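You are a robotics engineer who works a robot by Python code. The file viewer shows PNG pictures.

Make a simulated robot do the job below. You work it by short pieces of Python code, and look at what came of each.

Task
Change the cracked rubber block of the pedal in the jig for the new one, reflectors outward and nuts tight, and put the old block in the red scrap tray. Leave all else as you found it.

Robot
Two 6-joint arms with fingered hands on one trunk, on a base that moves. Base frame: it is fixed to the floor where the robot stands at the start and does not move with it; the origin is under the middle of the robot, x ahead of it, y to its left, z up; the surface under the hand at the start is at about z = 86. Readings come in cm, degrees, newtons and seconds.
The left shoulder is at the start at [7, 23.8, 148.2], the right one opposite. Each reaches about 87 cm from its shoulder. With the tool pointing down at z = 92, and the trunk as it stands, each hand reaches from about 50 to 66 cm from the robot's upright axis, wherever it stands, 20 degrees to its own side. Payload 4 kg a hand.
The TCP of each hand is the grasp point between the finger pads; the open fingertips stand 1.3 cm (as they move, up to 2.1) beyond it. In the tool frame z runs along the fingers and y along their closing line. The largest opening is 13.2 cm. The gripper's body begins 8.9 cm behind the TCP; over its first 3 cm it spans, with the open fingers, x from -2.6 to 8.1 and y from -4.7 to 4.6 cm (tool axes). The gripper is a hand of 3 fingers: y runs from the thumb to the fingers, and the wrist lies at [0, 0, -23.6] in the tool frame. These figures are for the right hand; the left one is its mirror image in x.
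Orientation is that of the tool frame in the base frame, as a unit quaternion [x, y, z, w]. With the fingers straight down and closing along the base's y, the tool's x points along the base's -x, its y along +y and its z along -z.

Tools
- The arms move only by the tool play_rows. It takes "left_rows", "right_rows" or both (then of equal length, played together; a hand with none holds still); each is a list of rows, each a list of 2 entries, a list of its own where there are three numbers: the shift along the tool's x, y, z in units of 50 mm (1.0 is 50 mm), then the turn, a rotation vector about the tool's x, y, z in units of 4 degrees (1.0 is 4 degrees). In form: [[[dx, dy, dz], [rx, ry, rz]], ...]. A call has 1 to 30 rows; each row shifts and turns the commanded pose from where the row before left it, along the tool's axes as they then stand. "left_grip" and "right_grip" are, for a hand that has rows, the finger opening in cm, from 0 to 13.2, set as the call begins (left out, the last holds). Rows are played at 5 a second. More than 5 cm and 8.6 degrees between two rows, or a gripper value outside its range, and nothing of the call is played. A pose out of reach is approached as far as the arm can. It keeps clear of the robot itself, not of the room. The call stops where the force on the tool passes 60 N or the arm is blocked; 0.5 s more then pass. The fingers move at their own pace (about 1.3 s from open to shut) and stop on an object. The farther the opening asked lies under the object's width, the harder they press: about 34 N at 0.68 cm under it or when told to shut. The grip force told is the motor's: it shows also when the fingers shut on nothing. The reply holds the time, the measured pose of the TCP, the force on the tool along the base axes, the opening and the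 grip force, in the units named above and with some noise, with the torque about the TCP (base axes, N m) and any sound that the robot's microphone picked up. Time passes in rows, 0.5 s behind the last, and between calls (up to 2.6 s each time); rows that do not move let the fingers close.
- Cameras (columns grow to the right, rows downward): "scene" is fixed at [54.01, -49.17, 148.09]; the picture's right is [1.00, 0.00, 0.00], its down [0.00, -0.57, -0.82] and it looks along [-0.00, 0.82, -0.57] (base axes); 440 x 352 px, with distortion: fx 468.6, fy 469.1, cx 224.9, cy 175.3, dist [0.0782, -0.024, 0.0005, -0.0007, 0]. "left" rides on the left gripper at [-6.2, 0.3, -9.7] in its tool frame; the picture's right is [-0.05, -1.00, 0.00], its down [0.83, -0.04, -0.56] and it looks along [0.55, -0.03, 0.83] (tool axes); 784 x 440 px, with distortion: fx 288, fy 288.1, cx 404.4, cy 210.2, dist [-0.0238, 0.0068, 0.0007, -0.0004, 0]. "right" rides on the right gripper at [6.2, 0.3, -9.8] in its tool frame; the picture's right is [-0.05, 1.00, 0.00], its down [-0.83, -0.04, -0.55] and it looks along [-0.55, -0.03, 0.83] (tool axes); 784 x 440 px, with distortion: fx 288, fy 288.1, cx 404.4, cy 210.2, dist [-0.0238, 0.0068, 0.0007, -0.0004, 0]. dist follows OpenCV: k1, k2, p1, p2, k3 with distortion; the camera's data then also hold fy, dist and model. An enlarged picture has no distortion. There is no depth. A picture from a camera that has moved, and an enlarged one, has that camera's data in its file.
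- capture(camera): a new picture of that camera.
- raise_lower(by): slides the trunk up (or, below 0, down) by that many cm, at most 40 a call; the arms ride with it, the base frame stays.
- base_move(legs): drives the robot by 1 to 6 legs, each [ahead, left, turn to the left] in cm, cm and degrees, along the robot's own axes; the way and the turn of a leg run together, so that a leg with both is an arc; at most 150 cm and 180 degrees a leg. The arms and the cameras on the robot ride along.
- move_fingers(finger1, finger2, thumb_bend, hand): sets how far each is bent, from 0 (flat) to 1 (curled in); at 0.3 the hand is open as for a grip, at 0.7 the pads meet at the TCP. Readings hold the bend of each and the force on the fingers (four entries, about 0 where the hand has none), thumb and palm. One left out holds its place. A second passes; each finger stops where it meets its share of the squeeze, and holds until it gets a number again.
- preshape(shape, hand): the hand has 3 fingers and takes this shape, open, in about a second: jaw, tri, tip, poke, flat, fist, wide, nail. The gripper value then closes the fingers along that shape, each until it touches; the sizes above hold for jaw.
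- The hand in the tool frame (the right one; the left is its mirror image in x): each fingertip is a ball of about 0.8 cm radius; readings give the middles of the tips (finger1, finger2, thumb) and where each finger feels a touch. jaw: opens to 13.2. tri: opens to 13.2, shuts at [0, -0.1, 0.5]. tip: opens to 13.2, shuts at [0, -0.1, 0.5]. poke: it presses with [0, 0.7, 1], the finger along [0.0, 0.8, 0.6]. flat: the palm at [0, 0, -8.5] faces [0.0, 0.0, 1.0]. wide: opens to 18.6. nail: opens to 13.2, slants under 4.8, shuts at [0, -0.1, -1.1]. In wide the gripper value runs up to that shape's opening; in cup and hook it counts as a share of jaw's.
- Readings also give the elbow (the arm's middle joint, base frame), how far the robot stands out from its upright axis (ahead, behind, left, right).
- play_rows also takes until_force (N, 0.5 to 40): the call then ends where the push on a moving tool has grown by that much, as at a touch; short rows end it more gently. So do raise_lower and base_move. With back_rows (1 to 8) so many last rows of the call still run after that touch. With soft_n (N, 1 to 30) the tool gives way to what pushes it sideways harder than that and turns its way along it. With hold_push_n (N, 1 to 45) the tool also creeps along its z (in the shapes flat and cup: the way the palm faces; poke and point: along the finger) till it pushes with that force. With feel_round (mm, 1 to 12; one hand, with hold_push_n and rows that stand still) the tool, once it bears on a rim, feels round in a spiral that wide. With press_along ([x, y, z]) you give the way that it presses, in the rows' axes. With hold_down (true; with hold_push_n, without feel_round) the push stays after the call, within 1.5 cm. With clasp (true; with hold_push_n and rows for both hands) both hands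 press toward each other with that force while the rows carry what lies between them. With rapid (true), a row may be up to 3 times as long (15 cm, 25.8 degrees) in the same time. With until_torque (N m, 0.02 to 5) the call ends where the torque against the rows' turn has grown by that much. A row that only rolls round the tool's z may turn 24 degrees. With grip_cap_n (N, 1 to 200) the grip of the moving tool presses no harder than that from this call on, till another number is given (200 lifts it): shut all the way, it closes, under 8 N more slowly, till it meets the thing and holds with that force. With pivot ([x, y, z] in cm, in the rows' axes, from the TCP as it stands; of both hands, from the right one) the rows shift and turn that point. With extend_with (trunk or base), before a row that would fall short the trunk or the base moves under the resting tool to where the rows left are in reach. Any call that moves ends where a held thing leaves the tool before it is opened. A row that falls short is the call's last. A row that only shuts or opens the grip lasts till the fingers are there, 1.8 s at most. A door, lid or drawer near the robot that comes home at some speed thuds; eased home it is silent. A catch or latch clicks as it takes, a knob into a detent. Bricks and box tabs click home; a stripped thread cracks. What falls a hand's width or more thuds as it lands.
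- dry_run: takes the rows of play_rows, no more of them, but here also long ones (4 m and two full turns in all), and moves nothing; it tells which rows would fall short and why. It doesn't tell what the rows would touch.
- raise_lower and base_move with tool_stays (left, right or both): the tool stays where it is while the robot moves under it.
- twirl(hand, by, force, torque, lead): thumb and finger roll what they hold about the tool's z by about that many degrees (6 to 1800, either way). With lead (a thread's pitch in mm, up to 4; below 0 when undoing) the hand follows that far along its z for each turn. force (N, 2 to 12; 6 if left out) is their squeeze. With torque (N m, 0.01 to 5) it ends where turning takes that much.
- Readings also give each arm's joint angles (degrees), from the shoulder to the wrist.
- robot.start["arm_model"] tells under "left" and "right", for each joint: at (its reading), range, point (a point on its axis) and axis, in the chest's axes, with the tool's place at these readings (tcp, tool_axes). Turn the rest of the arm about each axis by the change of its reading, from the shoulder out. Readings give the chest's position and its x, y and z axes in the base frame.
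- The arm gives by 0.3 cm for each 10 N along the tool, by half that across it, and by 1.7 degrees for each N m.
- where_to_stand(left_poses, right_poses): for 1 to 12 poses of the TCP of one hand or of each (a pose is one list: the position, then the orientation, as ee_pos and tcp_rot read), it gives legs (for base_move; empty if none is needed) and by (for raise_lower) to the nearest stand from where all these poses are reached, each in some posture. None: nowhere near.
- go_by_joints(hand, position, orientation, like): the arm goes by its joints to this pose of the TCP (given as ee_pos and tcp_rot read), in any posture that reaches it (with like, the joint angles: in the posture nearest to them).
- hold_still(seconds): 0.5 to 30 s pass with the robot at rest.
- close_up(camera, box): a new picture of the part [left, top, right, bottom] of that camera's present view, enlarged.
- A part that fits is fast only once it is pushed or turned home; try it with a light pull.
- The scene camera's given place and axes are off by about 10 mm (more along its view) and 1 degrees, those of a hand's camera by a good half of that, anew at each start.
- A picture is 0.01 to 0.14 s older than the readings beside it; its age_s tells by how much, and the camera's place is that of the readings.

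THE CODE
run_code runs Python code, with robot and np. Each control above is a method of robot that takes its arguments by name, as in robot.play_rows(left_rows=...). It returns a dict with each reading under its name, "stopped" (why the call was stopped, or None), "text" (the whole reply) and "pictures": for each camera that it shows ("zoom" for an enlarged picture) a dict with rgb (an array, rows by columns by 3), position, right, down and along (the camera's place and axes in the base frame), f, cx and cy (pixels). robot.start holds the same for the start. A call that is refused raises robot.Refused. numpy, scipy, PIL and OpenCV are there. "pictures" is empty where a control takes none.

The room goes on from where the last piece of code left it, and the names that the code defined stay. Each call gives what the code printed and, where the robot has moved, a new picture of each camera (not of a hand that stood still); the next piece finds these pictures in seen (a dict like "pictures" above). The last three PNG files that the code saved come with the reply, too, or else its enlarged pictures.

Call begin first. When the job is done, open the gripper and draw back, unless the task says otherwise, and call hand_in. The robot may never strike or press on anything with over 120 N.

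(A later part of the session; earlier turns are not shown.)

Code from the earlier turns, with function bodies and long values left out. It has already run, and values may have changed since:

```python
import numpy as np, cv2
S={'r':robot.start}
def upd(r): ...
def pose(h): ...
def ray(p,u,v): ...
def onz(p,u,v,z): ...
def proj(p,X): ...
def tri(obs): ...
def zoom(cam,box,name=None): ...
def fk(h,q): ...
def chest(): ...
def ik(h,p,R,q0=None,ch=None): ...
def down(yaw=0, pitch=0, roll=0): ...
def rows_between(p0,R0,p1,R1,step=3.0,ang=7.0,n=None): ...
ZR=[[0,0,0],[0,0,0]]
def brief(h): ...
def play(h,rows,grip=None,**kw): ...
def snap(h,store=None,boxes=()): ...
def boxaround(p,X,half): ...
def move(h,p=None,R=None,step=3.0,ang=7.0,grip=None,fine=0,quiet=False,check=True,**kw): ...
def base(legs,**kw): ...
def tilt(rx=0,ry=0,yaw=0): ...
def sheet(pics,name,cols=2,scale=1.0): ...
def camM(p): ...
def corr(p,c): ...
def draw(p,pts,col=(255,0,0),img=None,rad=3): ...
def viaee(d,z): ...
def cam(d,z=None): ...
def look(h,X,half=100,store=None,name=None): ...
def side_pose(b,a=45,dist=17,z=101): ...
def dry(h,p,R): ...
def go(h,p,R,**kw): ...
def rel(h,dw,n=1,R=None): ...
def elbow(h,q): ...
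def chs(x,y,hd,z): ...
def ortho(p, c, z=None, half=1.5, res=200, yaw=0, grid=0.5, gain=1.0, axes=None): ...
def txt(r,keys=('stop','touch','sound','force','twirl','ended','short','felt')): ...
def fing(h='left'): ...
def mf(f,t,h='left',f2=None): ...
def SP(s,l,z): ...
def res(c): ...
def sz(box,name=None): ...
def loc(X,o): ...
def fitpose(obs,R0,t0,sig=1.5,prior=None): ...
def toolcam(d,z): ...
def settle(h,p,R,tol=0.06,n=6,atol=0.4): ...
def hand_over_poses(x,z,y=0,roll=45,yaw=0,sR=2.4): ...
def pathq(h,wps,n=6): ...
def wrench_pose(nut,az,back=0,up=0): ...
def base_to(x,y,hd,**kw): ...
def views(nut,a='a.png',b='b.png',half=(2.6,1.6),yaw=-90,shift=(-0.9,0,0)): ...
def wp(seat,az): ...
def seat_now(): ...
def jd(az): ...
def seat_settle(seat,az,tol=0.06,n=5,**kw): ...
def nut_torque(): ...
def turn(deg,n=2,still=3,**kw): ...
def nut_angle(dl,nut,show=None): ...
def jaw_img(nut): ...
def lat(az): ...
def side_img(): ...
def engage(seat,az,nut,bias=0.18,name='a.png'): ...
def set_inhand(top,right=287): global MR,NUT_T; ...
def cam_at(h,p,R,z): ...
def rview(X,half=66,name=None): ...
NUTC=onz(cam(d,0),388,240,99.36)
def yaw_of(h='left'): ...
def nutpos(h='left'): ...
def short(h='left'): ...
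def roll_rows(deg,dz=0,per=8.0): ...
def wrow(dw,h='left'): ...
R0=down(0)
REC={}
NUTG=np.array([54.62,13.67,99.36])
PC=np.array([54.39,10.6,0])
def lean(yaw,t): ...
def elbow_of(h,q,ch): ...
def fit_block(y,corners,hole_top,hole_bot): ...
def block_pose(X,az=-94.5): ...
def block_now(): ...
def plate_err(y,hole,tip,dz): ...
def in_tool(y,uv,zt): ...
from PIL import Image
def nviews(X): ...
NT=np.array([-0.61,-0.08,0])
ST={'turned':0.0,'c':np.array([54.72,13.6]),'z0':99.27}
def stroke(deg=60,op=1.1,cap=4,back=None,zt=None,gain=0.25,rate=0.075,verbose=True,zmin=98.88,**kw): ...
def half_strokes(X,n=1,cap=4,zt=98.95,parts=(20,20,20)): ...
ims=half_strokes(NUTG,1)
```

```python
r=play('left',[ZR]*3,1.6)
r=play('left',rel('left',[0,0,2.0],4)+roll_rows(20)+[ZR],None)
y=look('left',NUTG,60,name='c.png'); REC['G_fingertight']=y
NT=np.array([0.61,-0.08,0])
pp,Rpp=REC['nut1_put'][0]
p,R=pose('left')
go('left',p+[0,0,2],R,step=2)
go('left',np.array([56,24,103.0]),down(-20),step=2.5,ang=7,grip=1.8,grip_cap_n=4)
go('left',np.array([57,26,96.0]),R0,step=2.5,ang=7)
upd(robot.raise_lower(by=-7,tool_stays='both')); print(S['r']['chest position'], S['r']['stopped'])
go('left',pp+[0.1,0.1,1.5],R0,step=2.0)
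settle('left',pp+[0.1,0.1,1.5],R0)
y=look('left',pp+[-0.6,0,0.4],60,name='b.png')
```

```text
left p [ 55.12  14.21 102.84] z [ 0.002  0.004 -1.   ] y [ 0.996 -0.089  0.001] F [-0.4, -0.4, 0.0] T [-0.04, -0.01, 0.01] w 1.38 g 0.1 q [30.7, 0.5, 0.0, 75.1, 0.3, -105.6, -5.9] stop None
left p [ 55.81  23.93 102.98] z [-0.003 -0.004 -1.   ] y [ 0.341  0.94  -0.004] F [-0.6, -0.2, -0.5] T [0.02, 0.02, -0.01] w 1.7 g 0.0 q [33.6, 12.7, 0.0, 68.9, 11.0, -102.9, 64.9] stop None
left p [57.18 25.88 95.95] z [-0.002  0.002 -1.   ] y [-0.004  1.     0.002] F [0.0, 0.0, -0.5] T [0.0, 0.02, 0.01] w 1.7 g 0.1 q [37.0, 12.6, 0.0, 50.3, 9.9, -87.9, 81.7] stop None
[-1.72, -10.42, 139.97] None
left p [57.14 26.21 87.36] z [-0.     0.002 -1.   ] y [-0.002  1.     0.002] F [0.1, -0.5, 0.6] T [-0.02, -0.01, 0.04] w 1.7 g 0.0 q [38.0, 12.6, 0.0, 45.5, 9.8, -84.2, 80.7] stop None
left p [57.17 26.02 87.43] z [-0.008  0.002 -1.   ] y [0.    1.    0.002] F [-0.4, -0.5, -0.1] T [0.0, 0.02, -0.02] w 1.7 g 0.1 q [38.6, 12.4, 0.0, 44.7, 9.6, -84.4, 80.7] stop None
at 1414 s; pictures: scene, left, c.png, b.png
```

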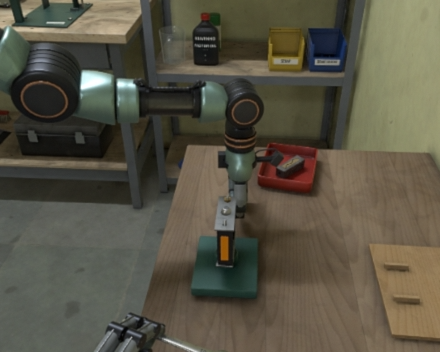

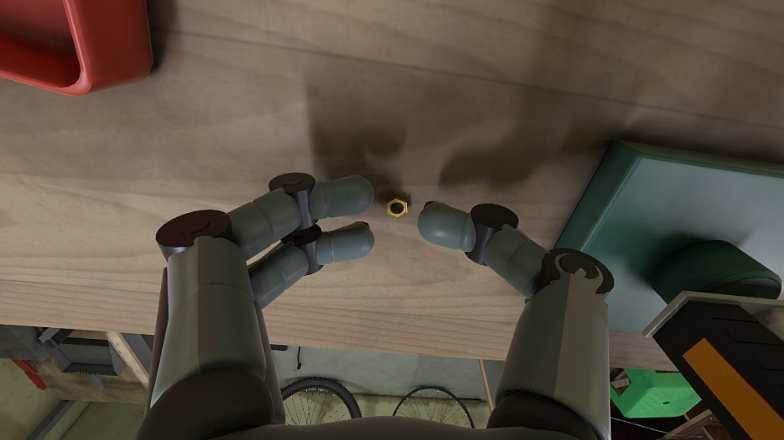

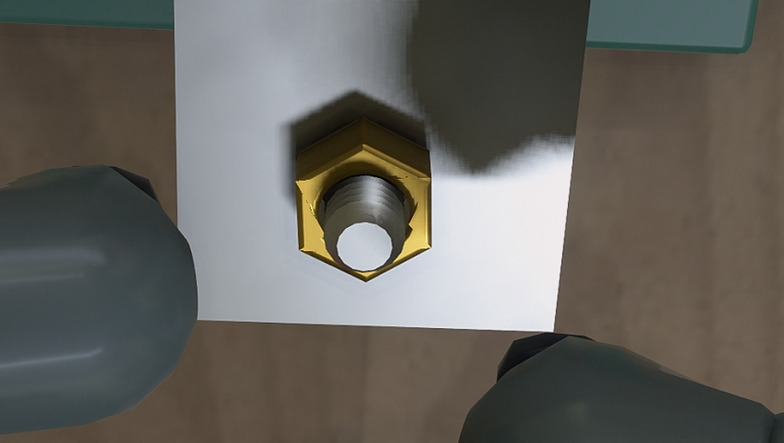

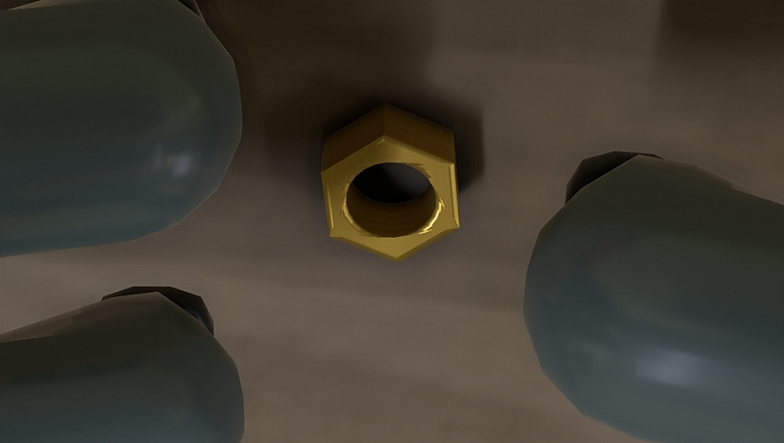

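```python
pz=cam(y,0); nw=onz(pz,391,199,86.45); print(nw)
tp=np.r_[nw[:2],86.4]-R0.apply([0.45,-0.02,0])
go('left',tp,R0,step=0.5)
r=play('left',[[[0,0,0.08/5],[0,0,0]]]*14,None,until_force=1.5)
print(short())
r=play('left',[[[0,0,-0.17/5],[0,0,0]],ZR,ZR],None)
print(short())
y=look('left',nutpos()+[0,0,0.4],60,name='b.png')
Image.fromarray(REC['nut1_open']['z'][0]['rgb']).save('c.png')
```

```text
[56.70167623 25.9874751  86.45      ]
left p [57.21 25.98 86.47] z [ 0.  0. -1.] y [-0.002  1.     0.   ] F [-0.4, -0.6, -0.3] T [-0.01, 0.03, 0.0] w 1.7 g 0.2 q [38.9, 12.2, 0.0, 42.4, 9.6, -81.9, 80.4] stop None
STOPPED stopped in row 11 (left hand): the force on the tool changed by as much as was asked; the commanded pose now lies on the row's line, as far along as the tool got
nut [56.58 26.   85.66] yaw 0.1 F [-0.11, 0.25, -0.45] T [-0.01, -0.01, -0.01] w 1.69 ff [0.3, 0.0, 0.3] touch [[-0.65, 0.41, -0.34], None, [-0.29, -0.61, -0.33]] stop stopped in row 11 (left hand): the force on the tool changed by as much as was asked; the commanded pose now lies on the row's line, as far along as the tool got
nut [56.36 26.03 85.89] yaw 0.1 F [-0.17, 0.03, -0.03] T [0.01, 0.02, 0.0] w 1.69 ff [0.0, 0.1, 0.0] touch [[-0.65, 0.41, -0.34], None, [-0.29, -0.61, -0.33]] stop None
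at 1419 s; pictures: scene, left, b.png, c.png
```

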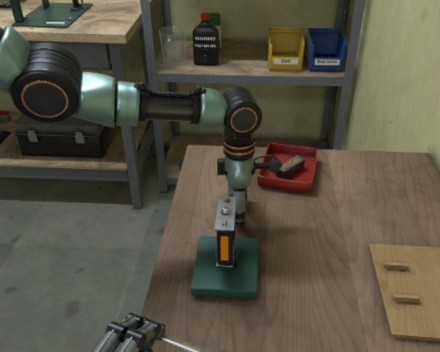

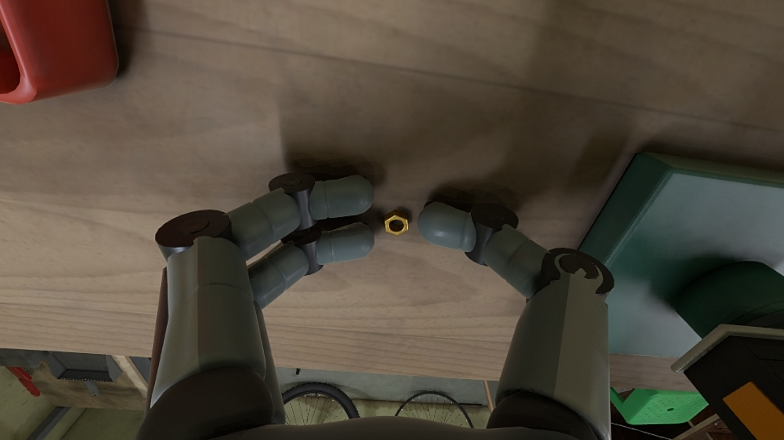

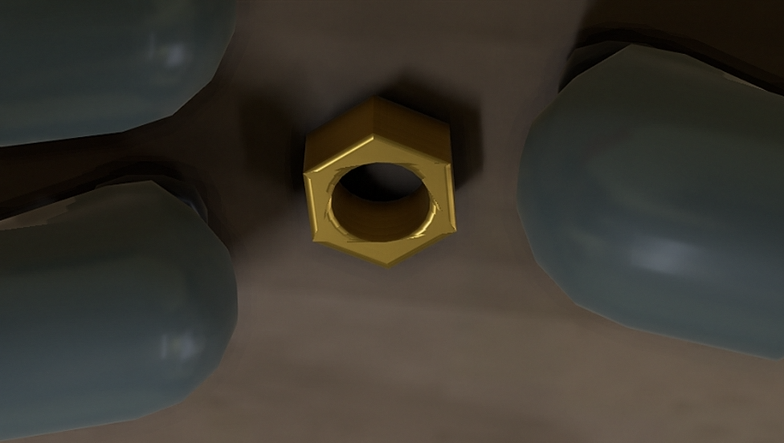

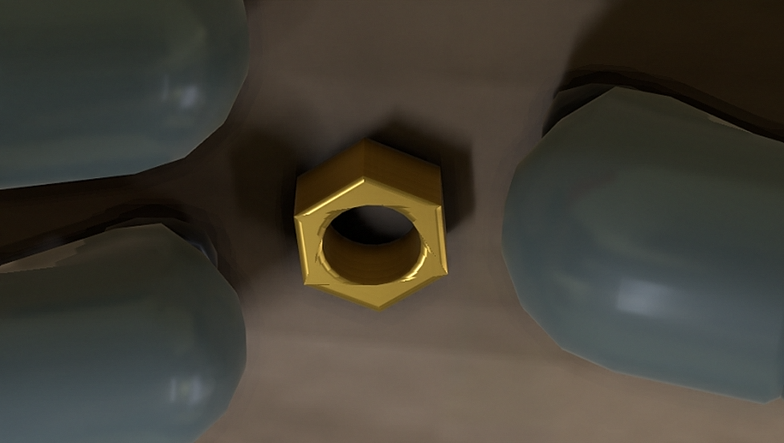

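```python
r=play('left',[ZR]*5,0,grip_cap_n=4)
print(short())
r=play('left',[[[0,0,-0.5/5],[0,0,0]]]*4+[ZR],None)
print(short())
y=look('left',nutpos()+[0,0,0.4],60,name='b.png')
```

```text
nut [56.39 26.05 85.9 ] yaw 0.1 F [-0.09, 0.12, 0.24] T [0.03, 0.0, 0.0] w 0.22 ff [0.1, 3.4, 3.1] touch [None, [0.68, 0.43, -0.44], [0.45, -0.63, -0.28]] stop None
nut [56.64 25.8  88.  ] yaw 0.1 F [-0.09, 0.12, 0.24] T [0.01, 0.02, -0.01] w 0.22 ff [0.1, 3.1, 3.1] touch [None, [0.74, 0.46, -0.5], [0.47, -0.45, -0.3]] stop None
at 1422 s; pictures: scene, left, b.png
```

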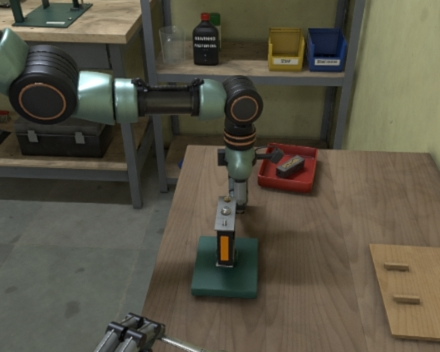

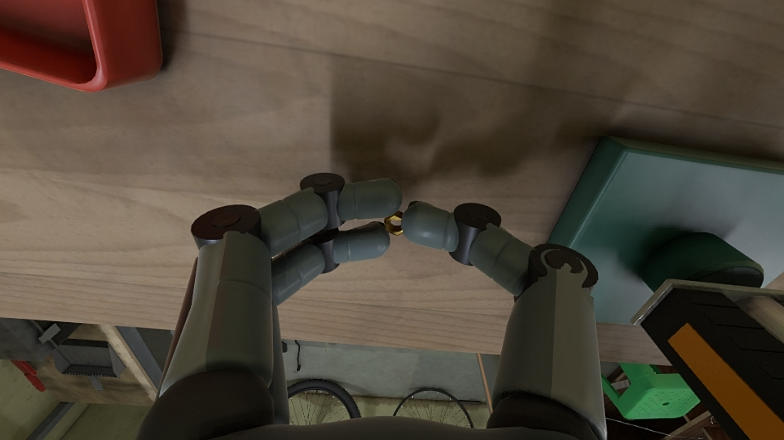

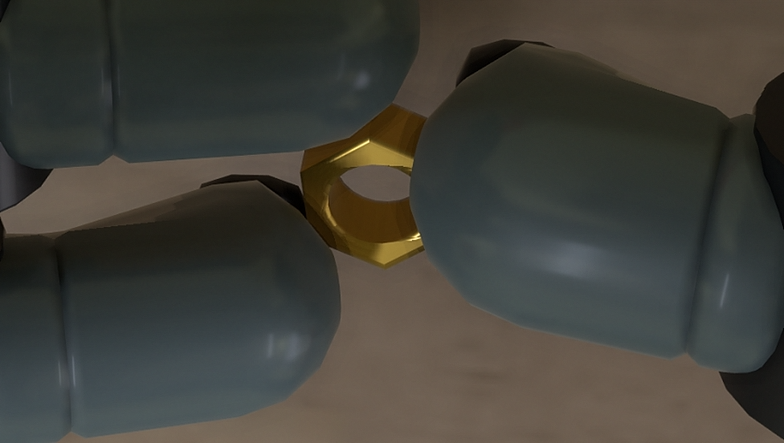

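```python
go('left',np.array([57,26,96.0]),R0,step=2.0)
upd(robot.raise_lower(by=7.2,tool_stays='both')); print(S['r']['chest position'], S['r']['stopped'])
go('left',np.array([56,25,103.0]),R0,step=2.0)
NT=np.array([0.6,-0.03,0])
RC_=down(-60)
cw=np.array([54.17,7.48,100.4])
tp=cw-RC_.apply(NT)
go('left',tp+[0,0,2.2],RC_,step=1.8,ang=6)
go('left',tp,RC_,step=0.5,until_force=2)
r=play('left',[ZR]*2,None)
print(short())
def nviews(X,box=[207,199,243,228]):
    y=look('left',nutpos()+[0,0,0.1],60,name='b.png')
    x=rview(np.r_[X[:2],99.7],30,'a.png')
    z=sz(box,'c.png')
    return y,x,z
y,x,z=nviews(NUTC)
```

```text
left p [56.63 26.25 96.  ] z [ 0.002  0.    -1.   ] y [-0.002  1.    -0.   ] F [0.4, 0.3, 0.0] T [-0.01, 0.0, 0.0] w 0.21 g 4.1 q [35.8, 14.8, 0.0, 64.6, 12.2, -100.9, 83.1] stop None
[-1.64, -10.5, 147.1] None
left p [ 56.12  25.1  102.92] z [ 0.    -0.002 -1.   ] y [ 0.     1.    -0.002] F [-0.2, -0.6, -0.8] T [-0.01, -0.03, 0.03] w 0.21 g 3.8 q [34.2, 13.8, 0.0, 67.4, 11.7, -101.9, 84.1] stop None
left p [ 54.45   6.65 102.83] z [-0.007 -0.005 -1.   ] y [ 0.866  0.5   -0.009] F [1.3, 0.3, -0.1] T [0.0, 0.01, 0.0] w 0.21 g 4.1 q [30.0, -9.3, 0.0, 75.1, -8.1, -105.5, 31.9] stop None
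left p [ 54.35   7.24 100.2 ] z [ 0.002  0.003 -1.   ] y [0.866 0.5   0.003] F [-0.5, -0.5, 0.7] T [0.0, 0.0, 0.0] w 0.21 g 4.0 q [28.8, -8.7, 0.0, 72.3, -8.0, -101.1, 32.1] stop None
nut [ 54.04   7.75 100.23] yaw -60.0 F [-0.12, -0.35, 0.11] T [0.0, -0.01, -0.01] w 0.21 ff [0.1, 3.3, 3.3] touch [None, [0.68, 0.4, -0.41], [0.47, -0.58, -0.33]] stop None
at 1432 s; pictures: scene, left, b.png, a.png, c.png
```

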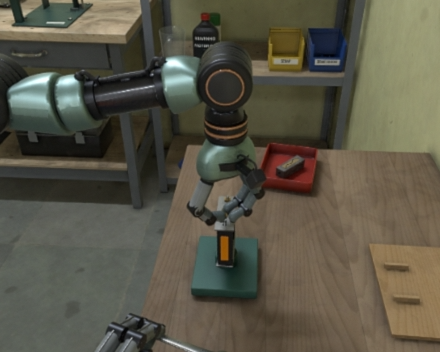

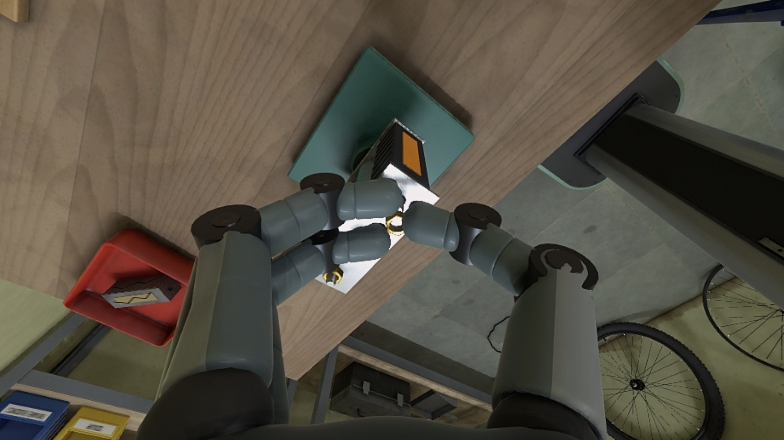

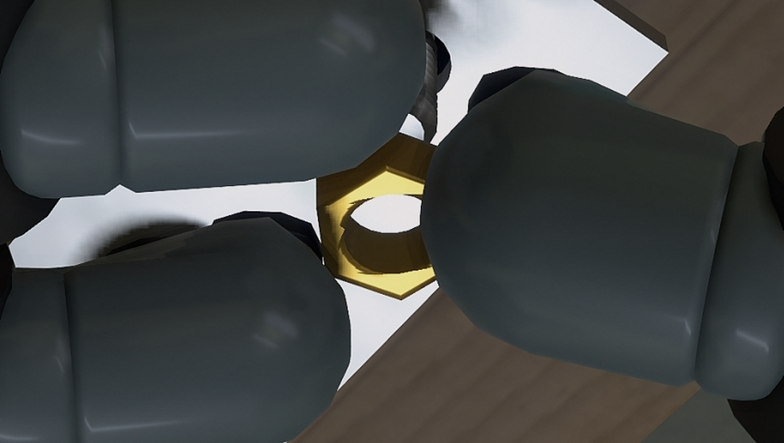

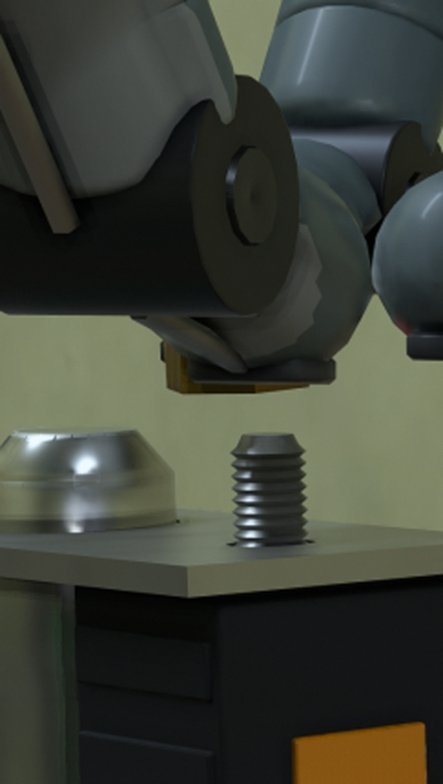

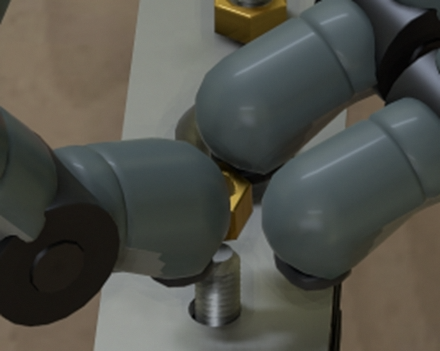

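```python
settle('left',tp+[0,0,-0.15],RC_)
print(short())
y,x,z=nviews(NUTC)
```

```text
left p [ 54.59   6.97 100.15] z [ 0.001  0.002 -1.   ] y [0.867 0.498 0.002] F [0.6, -0.3, -0.4] T [-0.01, -0.02, -0.02] w 0.21 g 4.3 q [29.2, -8.8, 0.0, 71.4, -7.9, -100.8, 32.0] stop None
nut [ 54.27   7.48 100.15] yaw -60.2 F [0.2, 0.53, 0.0] T [-0.01, -0.02, -0.02] w 0.21 ff [0.0, 3.3, 3.3] touch [None, [0.75, 0.38, -0.44], [0.5, -0.65, -0.25]] stop None
at 1436 s; pictures: scene, b.png, a.png, c.png
```

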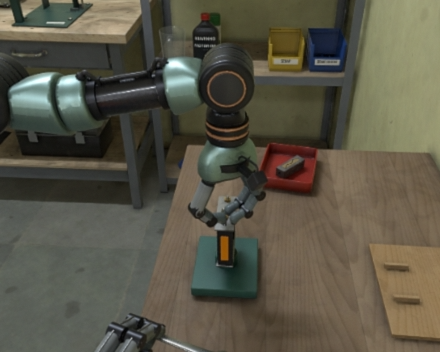

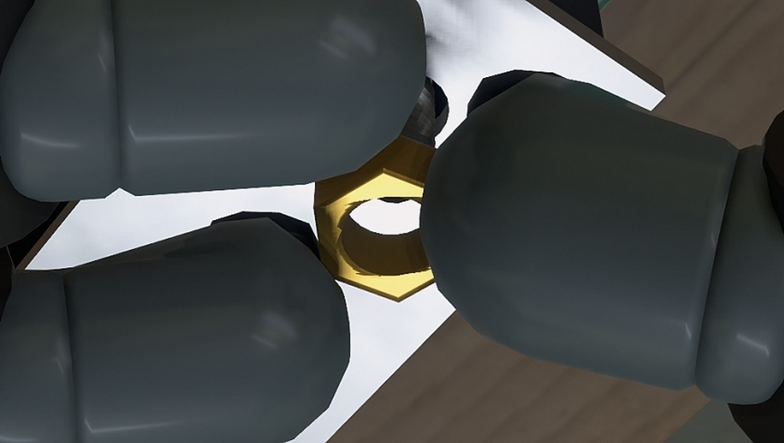

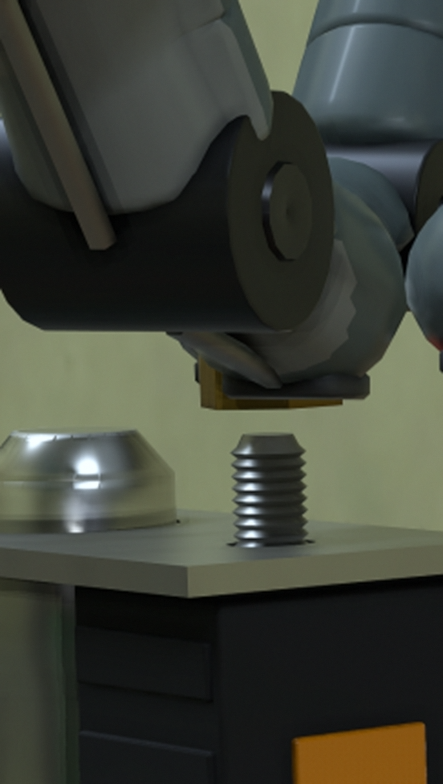

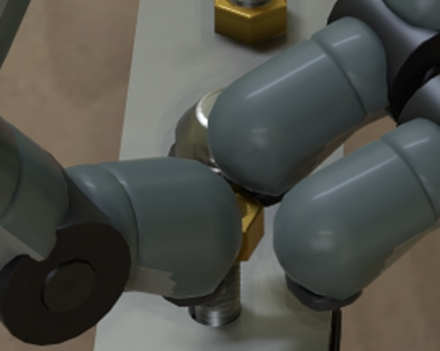

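```python
r=play('left',[wrow([-0.02,0.0,-0.06])]+[[[0,0,0.06/5],[0,0,0]]]*15,None,until_force=2.0)
print(short())
y,x,z=nviews(NUTC)
```

```text
STOPPED stopped in row 16 (left hand): the force on the tool changed by as much as was asked; the commanded pose now lies on the row's line, as far along as the tool got
nut [54.17  7.6  99.32] yaw -60.2 F [-0.36, 0.04, 0.21] T [-0.02, 0.02, 0.05] w 0.18 ff [0.0, 3.1, 3.1] touch [None, [0.75, 0.42, -0.34], [0.52, -0.58, -0.26]] stop stopped in row 16 (left hand): the force on the tool changed by as much as was asked; the commanded pose now lies on the row's line, as far along as the tool got
at 1441 s; pictures: scene, left, b.png, a.png, c.png
```

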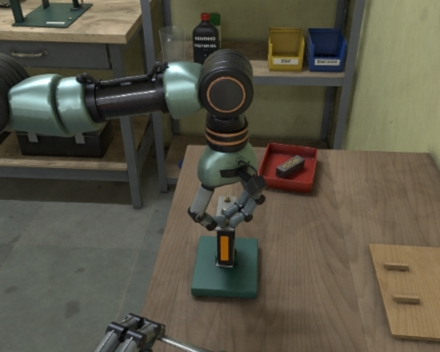

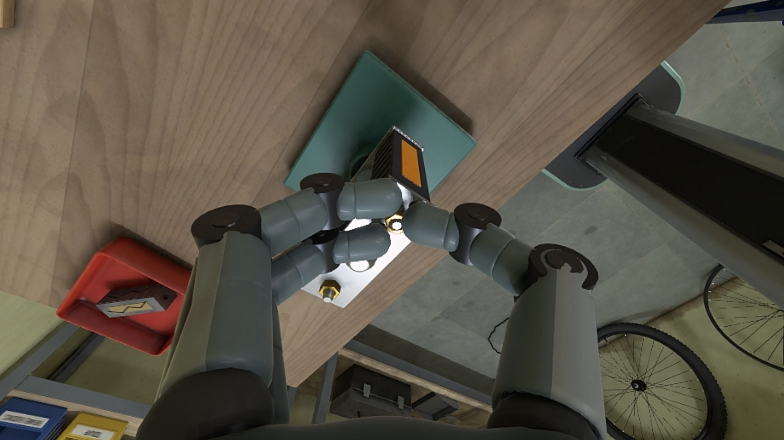

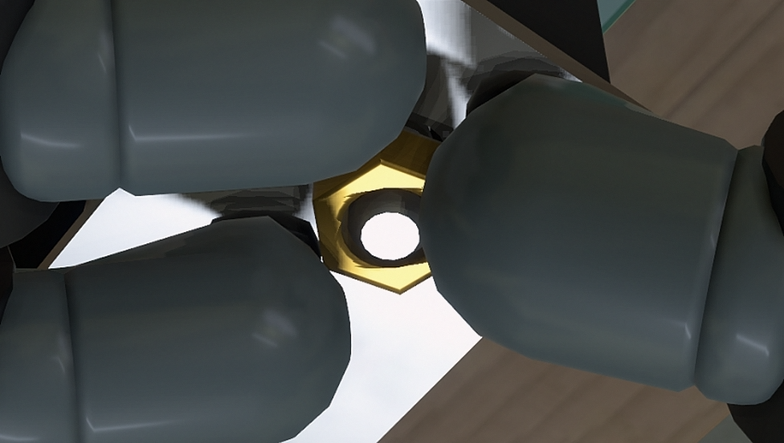

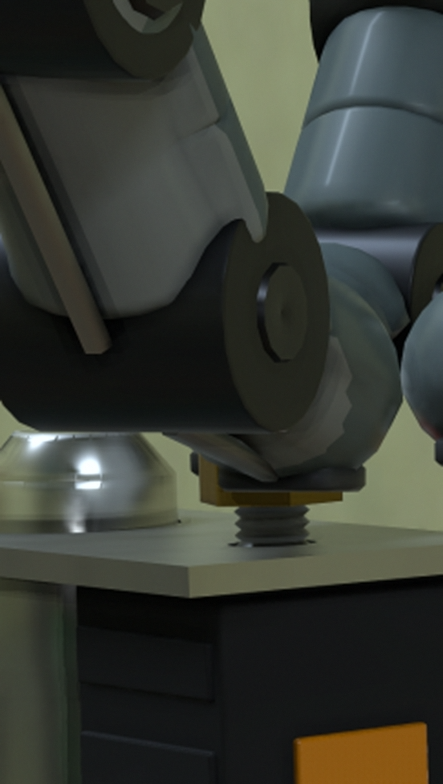

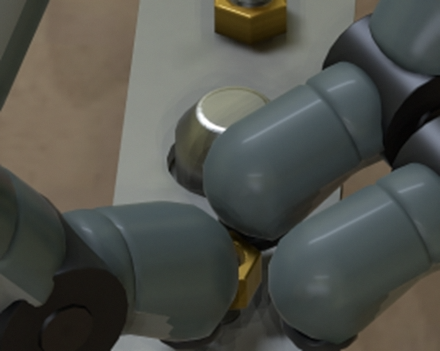

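```python
NT=np.array([0.6,-0.08,0])
ST={'turned':0.0,'c':np.array([54.13,7.55]),'z0':99.32}
for i in range(8):
    if not stroke(-60,back=0 if i==0 else None,rate=0.09): break
r=play('left',[ZR]+roll_rows(25)+[ZR],1.4,pivot=list(NT))
y,x,z=nviews(NUTC)
```

```text
-60 open n [54.14  7.54 99.32] ff [0.0, 0.0, 0.1] | closed n [54.22  7.38 99.36] w 0.25 ff [0.1, 2.7, 5.3] F [-2.66, 0.58, 2.15] Tz 0.06  
 -120 open n [54.22  7.66 99.38] ff [0.0, 0.1, 0.0] | closed n [54.18  7.55 99.49] w 0.20 ff [0.0, 2.9, 3.5] F [-0.12, 1.01, 0.09] Tz 0.02  
 -180 open n [54.09  7.3  99.32] ff [0.0, 0.1, 0.0] | closed n [54.    7.48 99.36] w 0.20 ff [0.1, 2.6, 4.1] F [-0.97, 0.47, 0.4] Tz 0.05  
 -240 open n [54.16  7.57 99.3 ] ff [0.0, 0.0, 0.1] | closed n [54.09  7.58 99.32] w 0.28 ff [0.0, 2.3, 4.3] F [-2.58, -1.11, 0.27] Tz 0.00  
 -300 open n [54.1   7.51 99.44] ff [0.1, 0.0, 0.0] | closed n [54.17  7.52 99.4 ] w 0.21 ff [0.1, 2.7, 3.9] F [-0.98, 0.87, 0.31] Tz 0.06  
 -360 open n [54.21  7.59 99.4 ] ff [0.0, 0.0, 0.0] | closed n [54.07  7.42 99.29] w 0.22 ff [0.1, 2.9, 4.6] F [-1.82, -1.56, 0.69] Tz 0.05  
 -420 open n [54.15  7.49 99.35] ff [0.0, 0.0, 0.1] | closed n [54.24  7.53 99.26] w 0.21 ff [0.0, 3.4, 3.4] F [-0.06, 0.71, 0.24] Tz -0.03  
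 -480 open n [54.06  7.53 99.15] ff [0.0, 0.1, 0.0] | closed n [54.08  7.43 99.22] w 0.21 ff [0.0, 2.7, 3.0] F [-0.16, 1.06, 0.92] Tz 0.04
at 1494 s; pictures: scene, left, b.png, a.png, c.png
```

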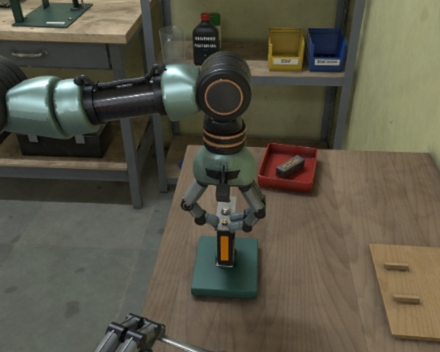

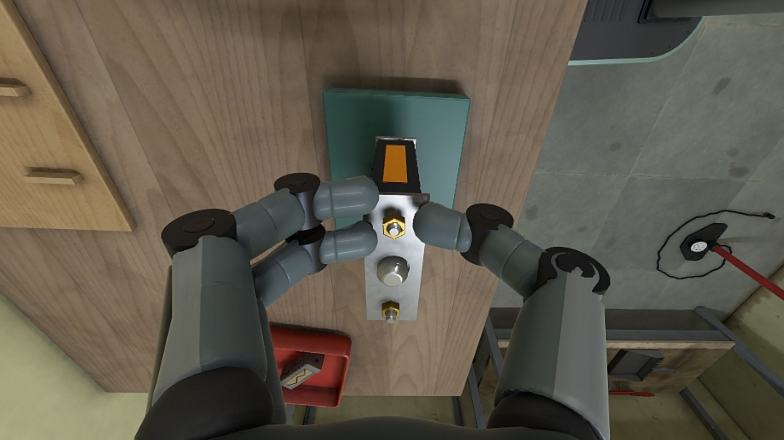

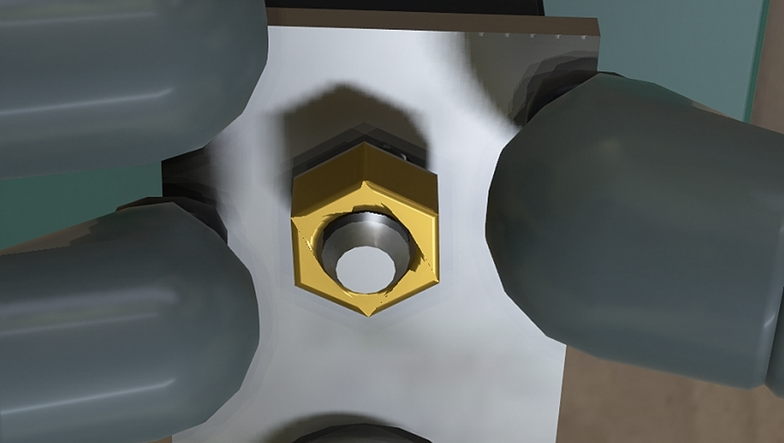

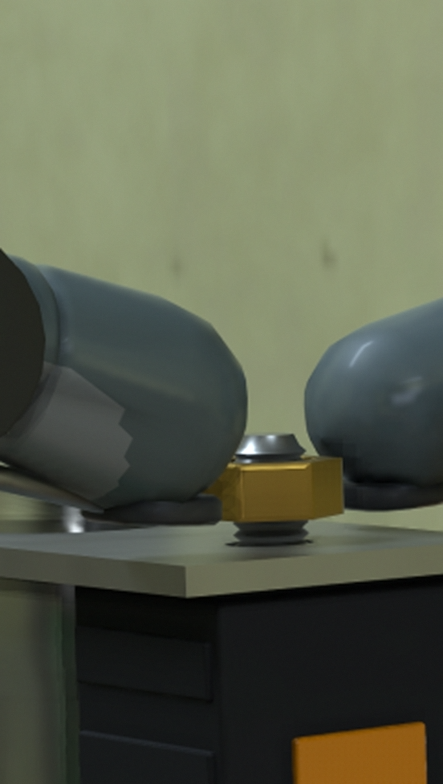

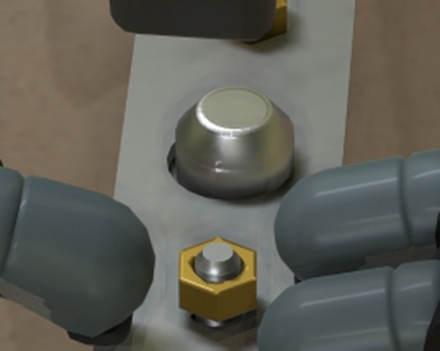

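```python
ST['z0']=99.33; ST['c']=np.array([54.1,7.55])
for i in range(13):
    if not stroke(-60,back=-35 if i==0 else None,rate=0.1,zmin=98.95): break
ims=half_strokes(NUTC,1)
sheet(ims,'b.png',2,0.7)
x=rview(NUTC,30,'a.png')
```

```text
-540 open n [54.1   7.47 99.25] ff [0.0, 0.0, 0.0] | closed n [54.07  7.59 99.32] w 0.23 ff [0.1, 2.9, 3.5] F [-0.14, 1.39, 0.12] Tz 0.01  
 -600 open n [54.2   7.37 99.32] ff [0.0, 0.0, 0.1] | closed n [54.13  7.51 99.21] w 0.34 ff [0.0, 1.6, 3.4] F [-0.95, -0.54, 0.26] Tz 0.04  
 -660 open n [53.99  7.44 99.24] ff [0.0, 0.0, 0.0] | closed n [54.15  7.89 99.31] w 0.12 ff [0.0, 5.2, 3.5] F [1.41, 4.08, 0.26] Tz 0.00  
 -720 open n [54.13  7.76 99.24] ff [0.0, 0.0, 0.1] | closed n [54.13  7.48 99.19] w 0.20 ff [0.0, 2.5, 4.1] F [-1.52, 0.09, 1.63] Tz 0.06  
 -780 open n [54.1   7.4  99.15] ff [0.0, 0.0, 0.0] | closed n [54.21  7.53 99.18] w 0.12 ff [0.0, 3.2, 4.0] F [-1.82, -0.61, 0.16] Tz 0.03  
 -840 open n [54.06  7.48 99.18] ff [0.0, 0.1, 0.0] | closed n [54.2   7.57 99.09] w 0.27 ff [0.0, 3.7, 2.7] F [0.93, 1.68, 0.66] Tz -0.03  
 -900 open n [54.03  7.58 99.25] ff [0.0, 0.0, 0.0] | closed n [54.11  7.6  99.13] w 0.25 ff [0.1, 2.0, 4.0] F [-2.26, -0.43, 0.07] Tz 0.00  
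 -960 open n [54.02  7.56 99.07] ff [0.0, 0.1, 0.0] | closed n [54.15  7.48 99.05] w 0.17 ff [0.0, 2.7, 4.3] F [-0.98, 0.81, 1.03] Tz 0.03  
-1020 open n [54.07  7.42 99.19] ff [0.1, 0.0, 0.1] | closed n [54.15  7.59 99.09] w 0.27 ff [0.1, 2.6, 4.0] F [-1.2, -0.56, 0.19] Tz -0.01  
-1080 open n [54.08  7.64 99.04] ff [0.0, 0.0, 0.0] | closed n [54.27  7.81 99.19] w 0.21 ff [0.1, 4.4, 2.6] F [0.59, 4.18, 0.57] Tz 0.02  
-1140 open n [54.28  7.51 99.03] ff [0.0, 0.0, 0.0] | closed n [54.18  7.7  99.09] w 0.19 ff [0.0, 3.3, 2.4] F [0.92, 0.52, -0.07] Tz 0.04  
-1200 open n [54.11  7.61 99.19] ff [0.0, 0.1, 0.0] | closed n [54.04  7.67 99.11] w 0.16 ff [0.0, 4.6, 2.3] F [1.65, -0.15, 0.32] Tz 0.01  
-1260 open n [54.15  7.68 99.1 ] ff [0.0, 0.1, 0.0] | closed n [54.18  7.63 99.02] w 0.21 ff [0.1, 3.6, 2.3] F [0.54, 2.05, -0.07] Tz 0.02  
nut [54.11  7.68 98.9 ] yaw -79.7 F [-1.6, 1.29, 0.38] T [-0.01, 0.02, 0.01] w 0.23 ff [0.1, 2.9, 3.1] touch [None, [0.68, 0.59, -0.29], [0.25, -0.64, -0.42]] stop None
nut [54.05  7.83 99.07] yaw -100.0 F [0.54, 2.97, 0.05] T [0.0, 0.02, 0.0] w 0.21 ff [0.1, 4.0, 2.1] touch [None, [0.72, 0.31, -0.33], [0.28, -0.56, -0.43]] stop None
nut [54.18  7.88 99.19] yaw -120.1 F [0.51, 3.96, 0.1] T [-0.04, -0.03, 0.04] w 0.20 ff [0.1, 4.1, 3.2] touch [None, [0.68, 0.39, -0.25], [0.27, -0.47, -0.26]] stop None
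at 1587 s; pictures: scene, left, b.png, a.png
```

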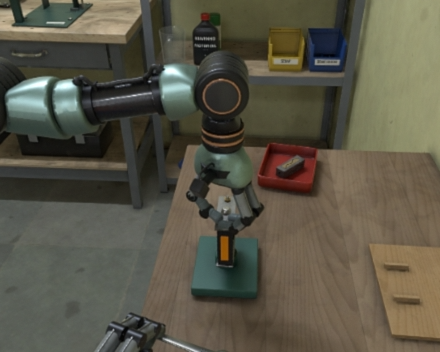

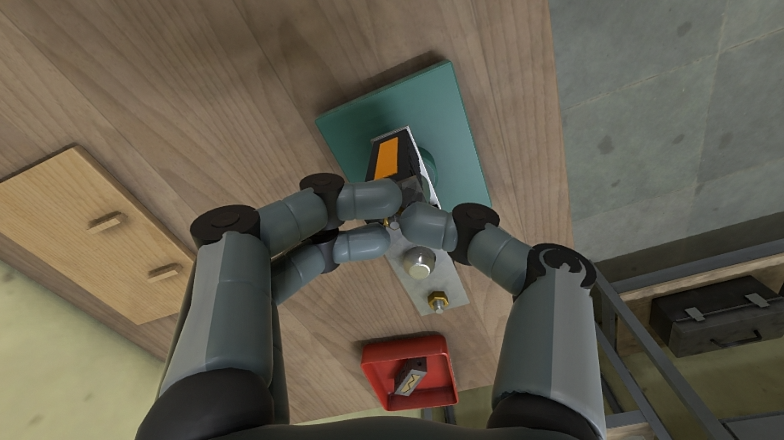

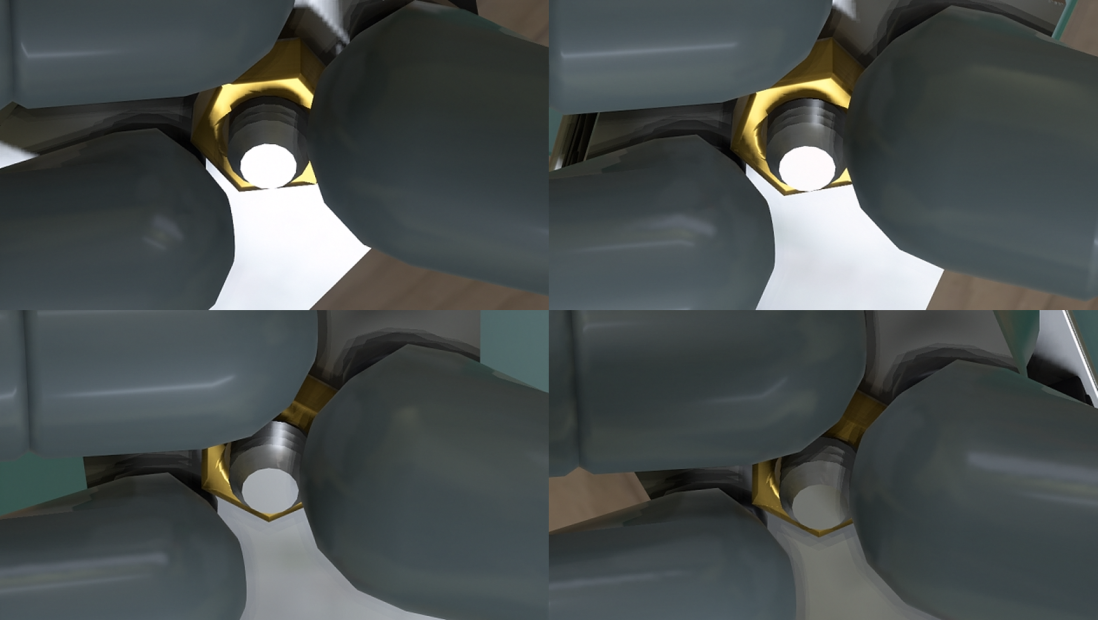

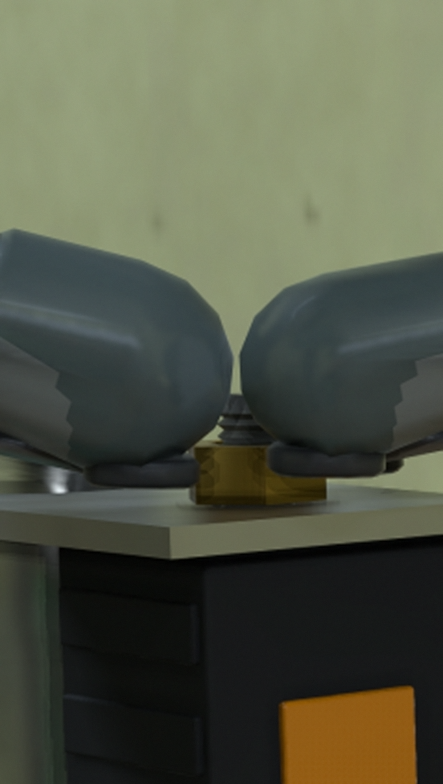

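```python
r=play('left',[ZR,ZR],1.1)
print(short())
e=np.r_[54.12,7.5,98.98]-nutpos(); r=play('left',[wrow(np.clip(e*0.7,-0.2,0.2)),ZR],None)
ST['c']=np.array([54.12,7.5])
ims=half_strokes(NUTC,2,parts=(30,30))
sheet(ims,'b.png',3,0.5)
x=rview(NUTC,30,'a.png')
```

```text
nut [54.21  7.7  99.04] yaw -120.1 F [0.05, 0.81, 0.0] T [0.01, 0.0, -0.01] w 1.03 ff [0.0, 0.0, 0.0] touch [None, [0.61, 0.41, -0.34], [0.35, -0.49, -0.43]] stop None
nut [53.94  7.45 98.96] yaw -89.9 F [-1.04, 0.42, 2.61] T [0.01, 0.0, 0.02] w 0.11 ff [0.0, 4.1, 4.6] touch [None, [0.83, 0.6, -0.46], [0.52, -0.4, -0.33]] stop None
nut [54.1   7.44 99.02] yaw -120.0 F [-0.92, 1.6, 2.25] T [0.02, -0.03, 0.04] w 0.10 ff [0.1, 3.6, 5.0] touch [None, [0.69, 0.52, -0.28], [0.48, -0.27, -0.24]] stop None
nut [54.13  7.58 98.87] yaw -89.9 F [-1.13, 0.32, -1.53] T [-0.02, -0.04, 0.03] w 0.23 ff [0.1, 2.0, 3.1] touch [None, [0.68, 0.43, -0.31], [0.44, -0.61, -0.4]] stop None
nut [54.17  7.5  98.83] yaw -120.0 F [0.09, 1.04, 0.17] T [0.01, -0.02, -0.01] w 0.24 ff [0.1, 3.7, 3.1] touch [None, [0.75, 0.45, -0.33], [0.53, -0.55, -0.3]] stop None
at 1608 s; pictures: scene, b.png, a.png
```

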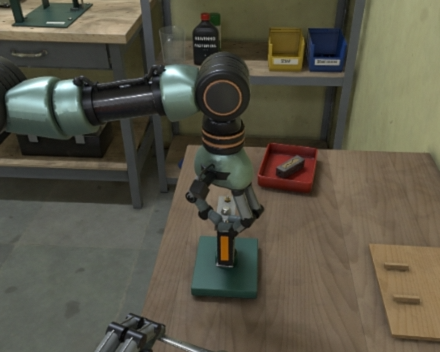

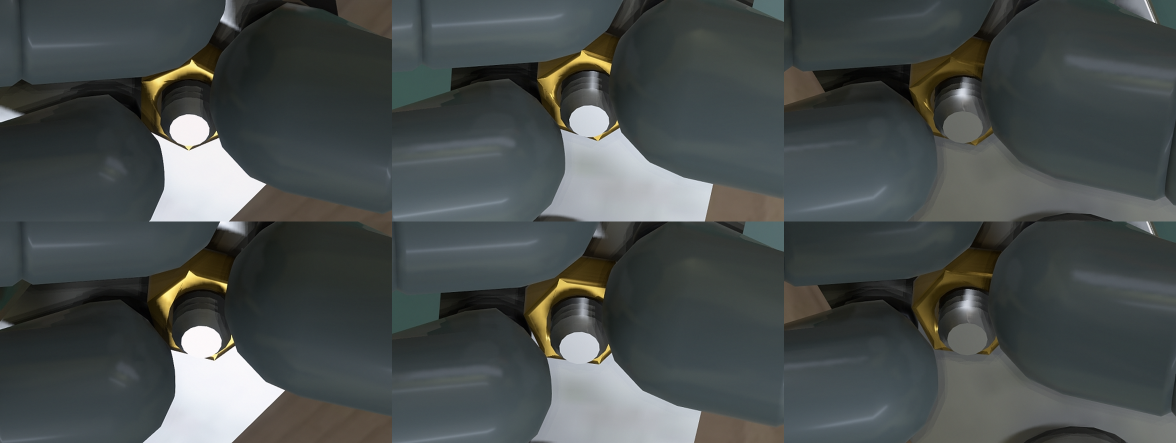

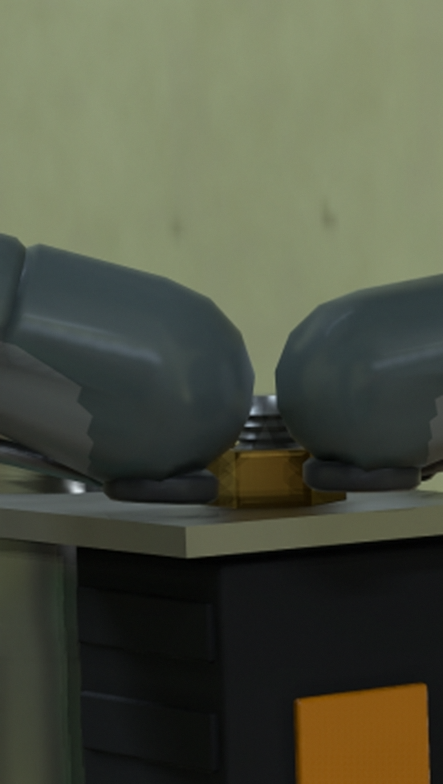

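```python
ims=half_strokes(NUTC,2,parts=(20,20,20))
sheet(ims,'b.png',4,0.42)
x=rview(NUTC,30,'a.png')
```

```text
nut [54.11  7.4  99.02] yaw -80.1 F [0.9, 0.42, 0.54] T [-0.03, 0.02, 0.01] w 0.22 ff [0.1, 4.1, 2.7] touch [None, [0.69, 0.52, -0.34], [0.43, -0.49, -0.29]] stop None
nut [54.04  7.46 98.95] yaw -99.8 F [1.72, 1.04, 0.59] T [0.03, 0.02, 0.02] w 0.21 ff [0.1, 4.4, 2.6] touch [None, [0.76, 0.48, -0.32], [0.53, -0.51, -0.3]] stop None
nut [54.13  7.46 99.04] yaw -119.6 F [-0.66, 0.79, 0.16] T [0.01, -0.01, 0.01] w 0.20 ff [0.1, 3.1, 3.9] touch [None, [0.68, 0.49, -0.25], [0.44, -0.65, -0.35]] stop None
nut [54.17  7.56 98.89] yaw -80.0 F [-0.17, 0.44, -0.27] T [-0.01, 0.03, -0.01] w 0.26 ff [0.1, 3.2, 3.0] touch [None, [0.66, 0.47, -0.31], [0.48, -0.58, -0.31]] stop None
nut [54.09  7.44 98.96] yaw -100.0 F [-0.35, 0.55, 0.04] T [0.02, 0.0, 0.0] w 0.26 ff [0.0, 3.7, 3.9] touch [None, [0.77, 0.55, -0.3], [0.53, -0.63, -0.25]] stop None
nut [54.13  7.52 98.9 ] yaw -119.7 F [0.69, 0.55, 0.1] T [-0.01, -0.04, 0.03] w 0.26 ff [0.0, 4.9, 3.6] touch [None, [0.7, 0.54, -0.32], [0.57, -0.64, -0.28]] stop None
at 1630 s; pictures: scene, b.png, a.png
```

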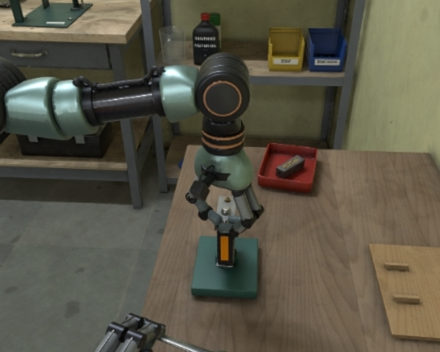

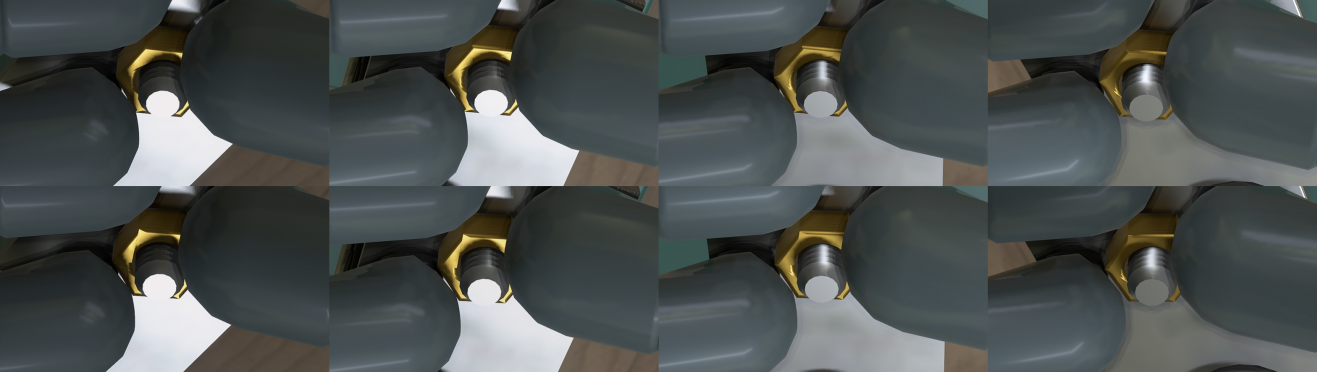

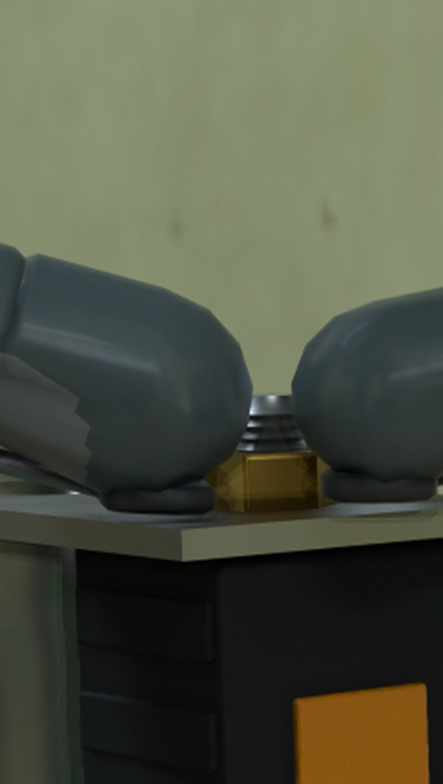

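```python
ims=half_strokes(NUTC,1,parts=(20,20,20))
sheet(ims,'b.png',2,0.7)
x=rview(NUTC,30,'a.png')
```

```text
nut [54.24  7.34 98.94] yaw -80.0 F [0.06, -1.46, -0.23] T [0.01, 0.05, 0.0] w 0.24 ff [0.0, 1.9, 3.7] touch [None, [0.9, 0.52, -0.35], [0.42, -0.46, -0.44]] stop None
nut [54.06  7.27 98.98] yaw -99.8 F [0.47, -4.61, 0.18] T [0.02, -0.01, 0.01] w 0.20 ff [0.0, 3.4, 5.5] touch [None, [0.72, 0.51, -0.4], [0.54, -0.4, -0.27]] stop None
nut [54.01  7.24 98.85] yaw -120.2 F [-1.33, -5.51, -0.01] T [-0.01, -0.01, 0.02] w 0.16 ff [0.1, 3.1, 6.4] touch [None, [1.0, 0.38, -0.48], [0.5, -0.44, -0.5]] stop None
at 1642 s; pictures: scene, left, b.png, a.png
```

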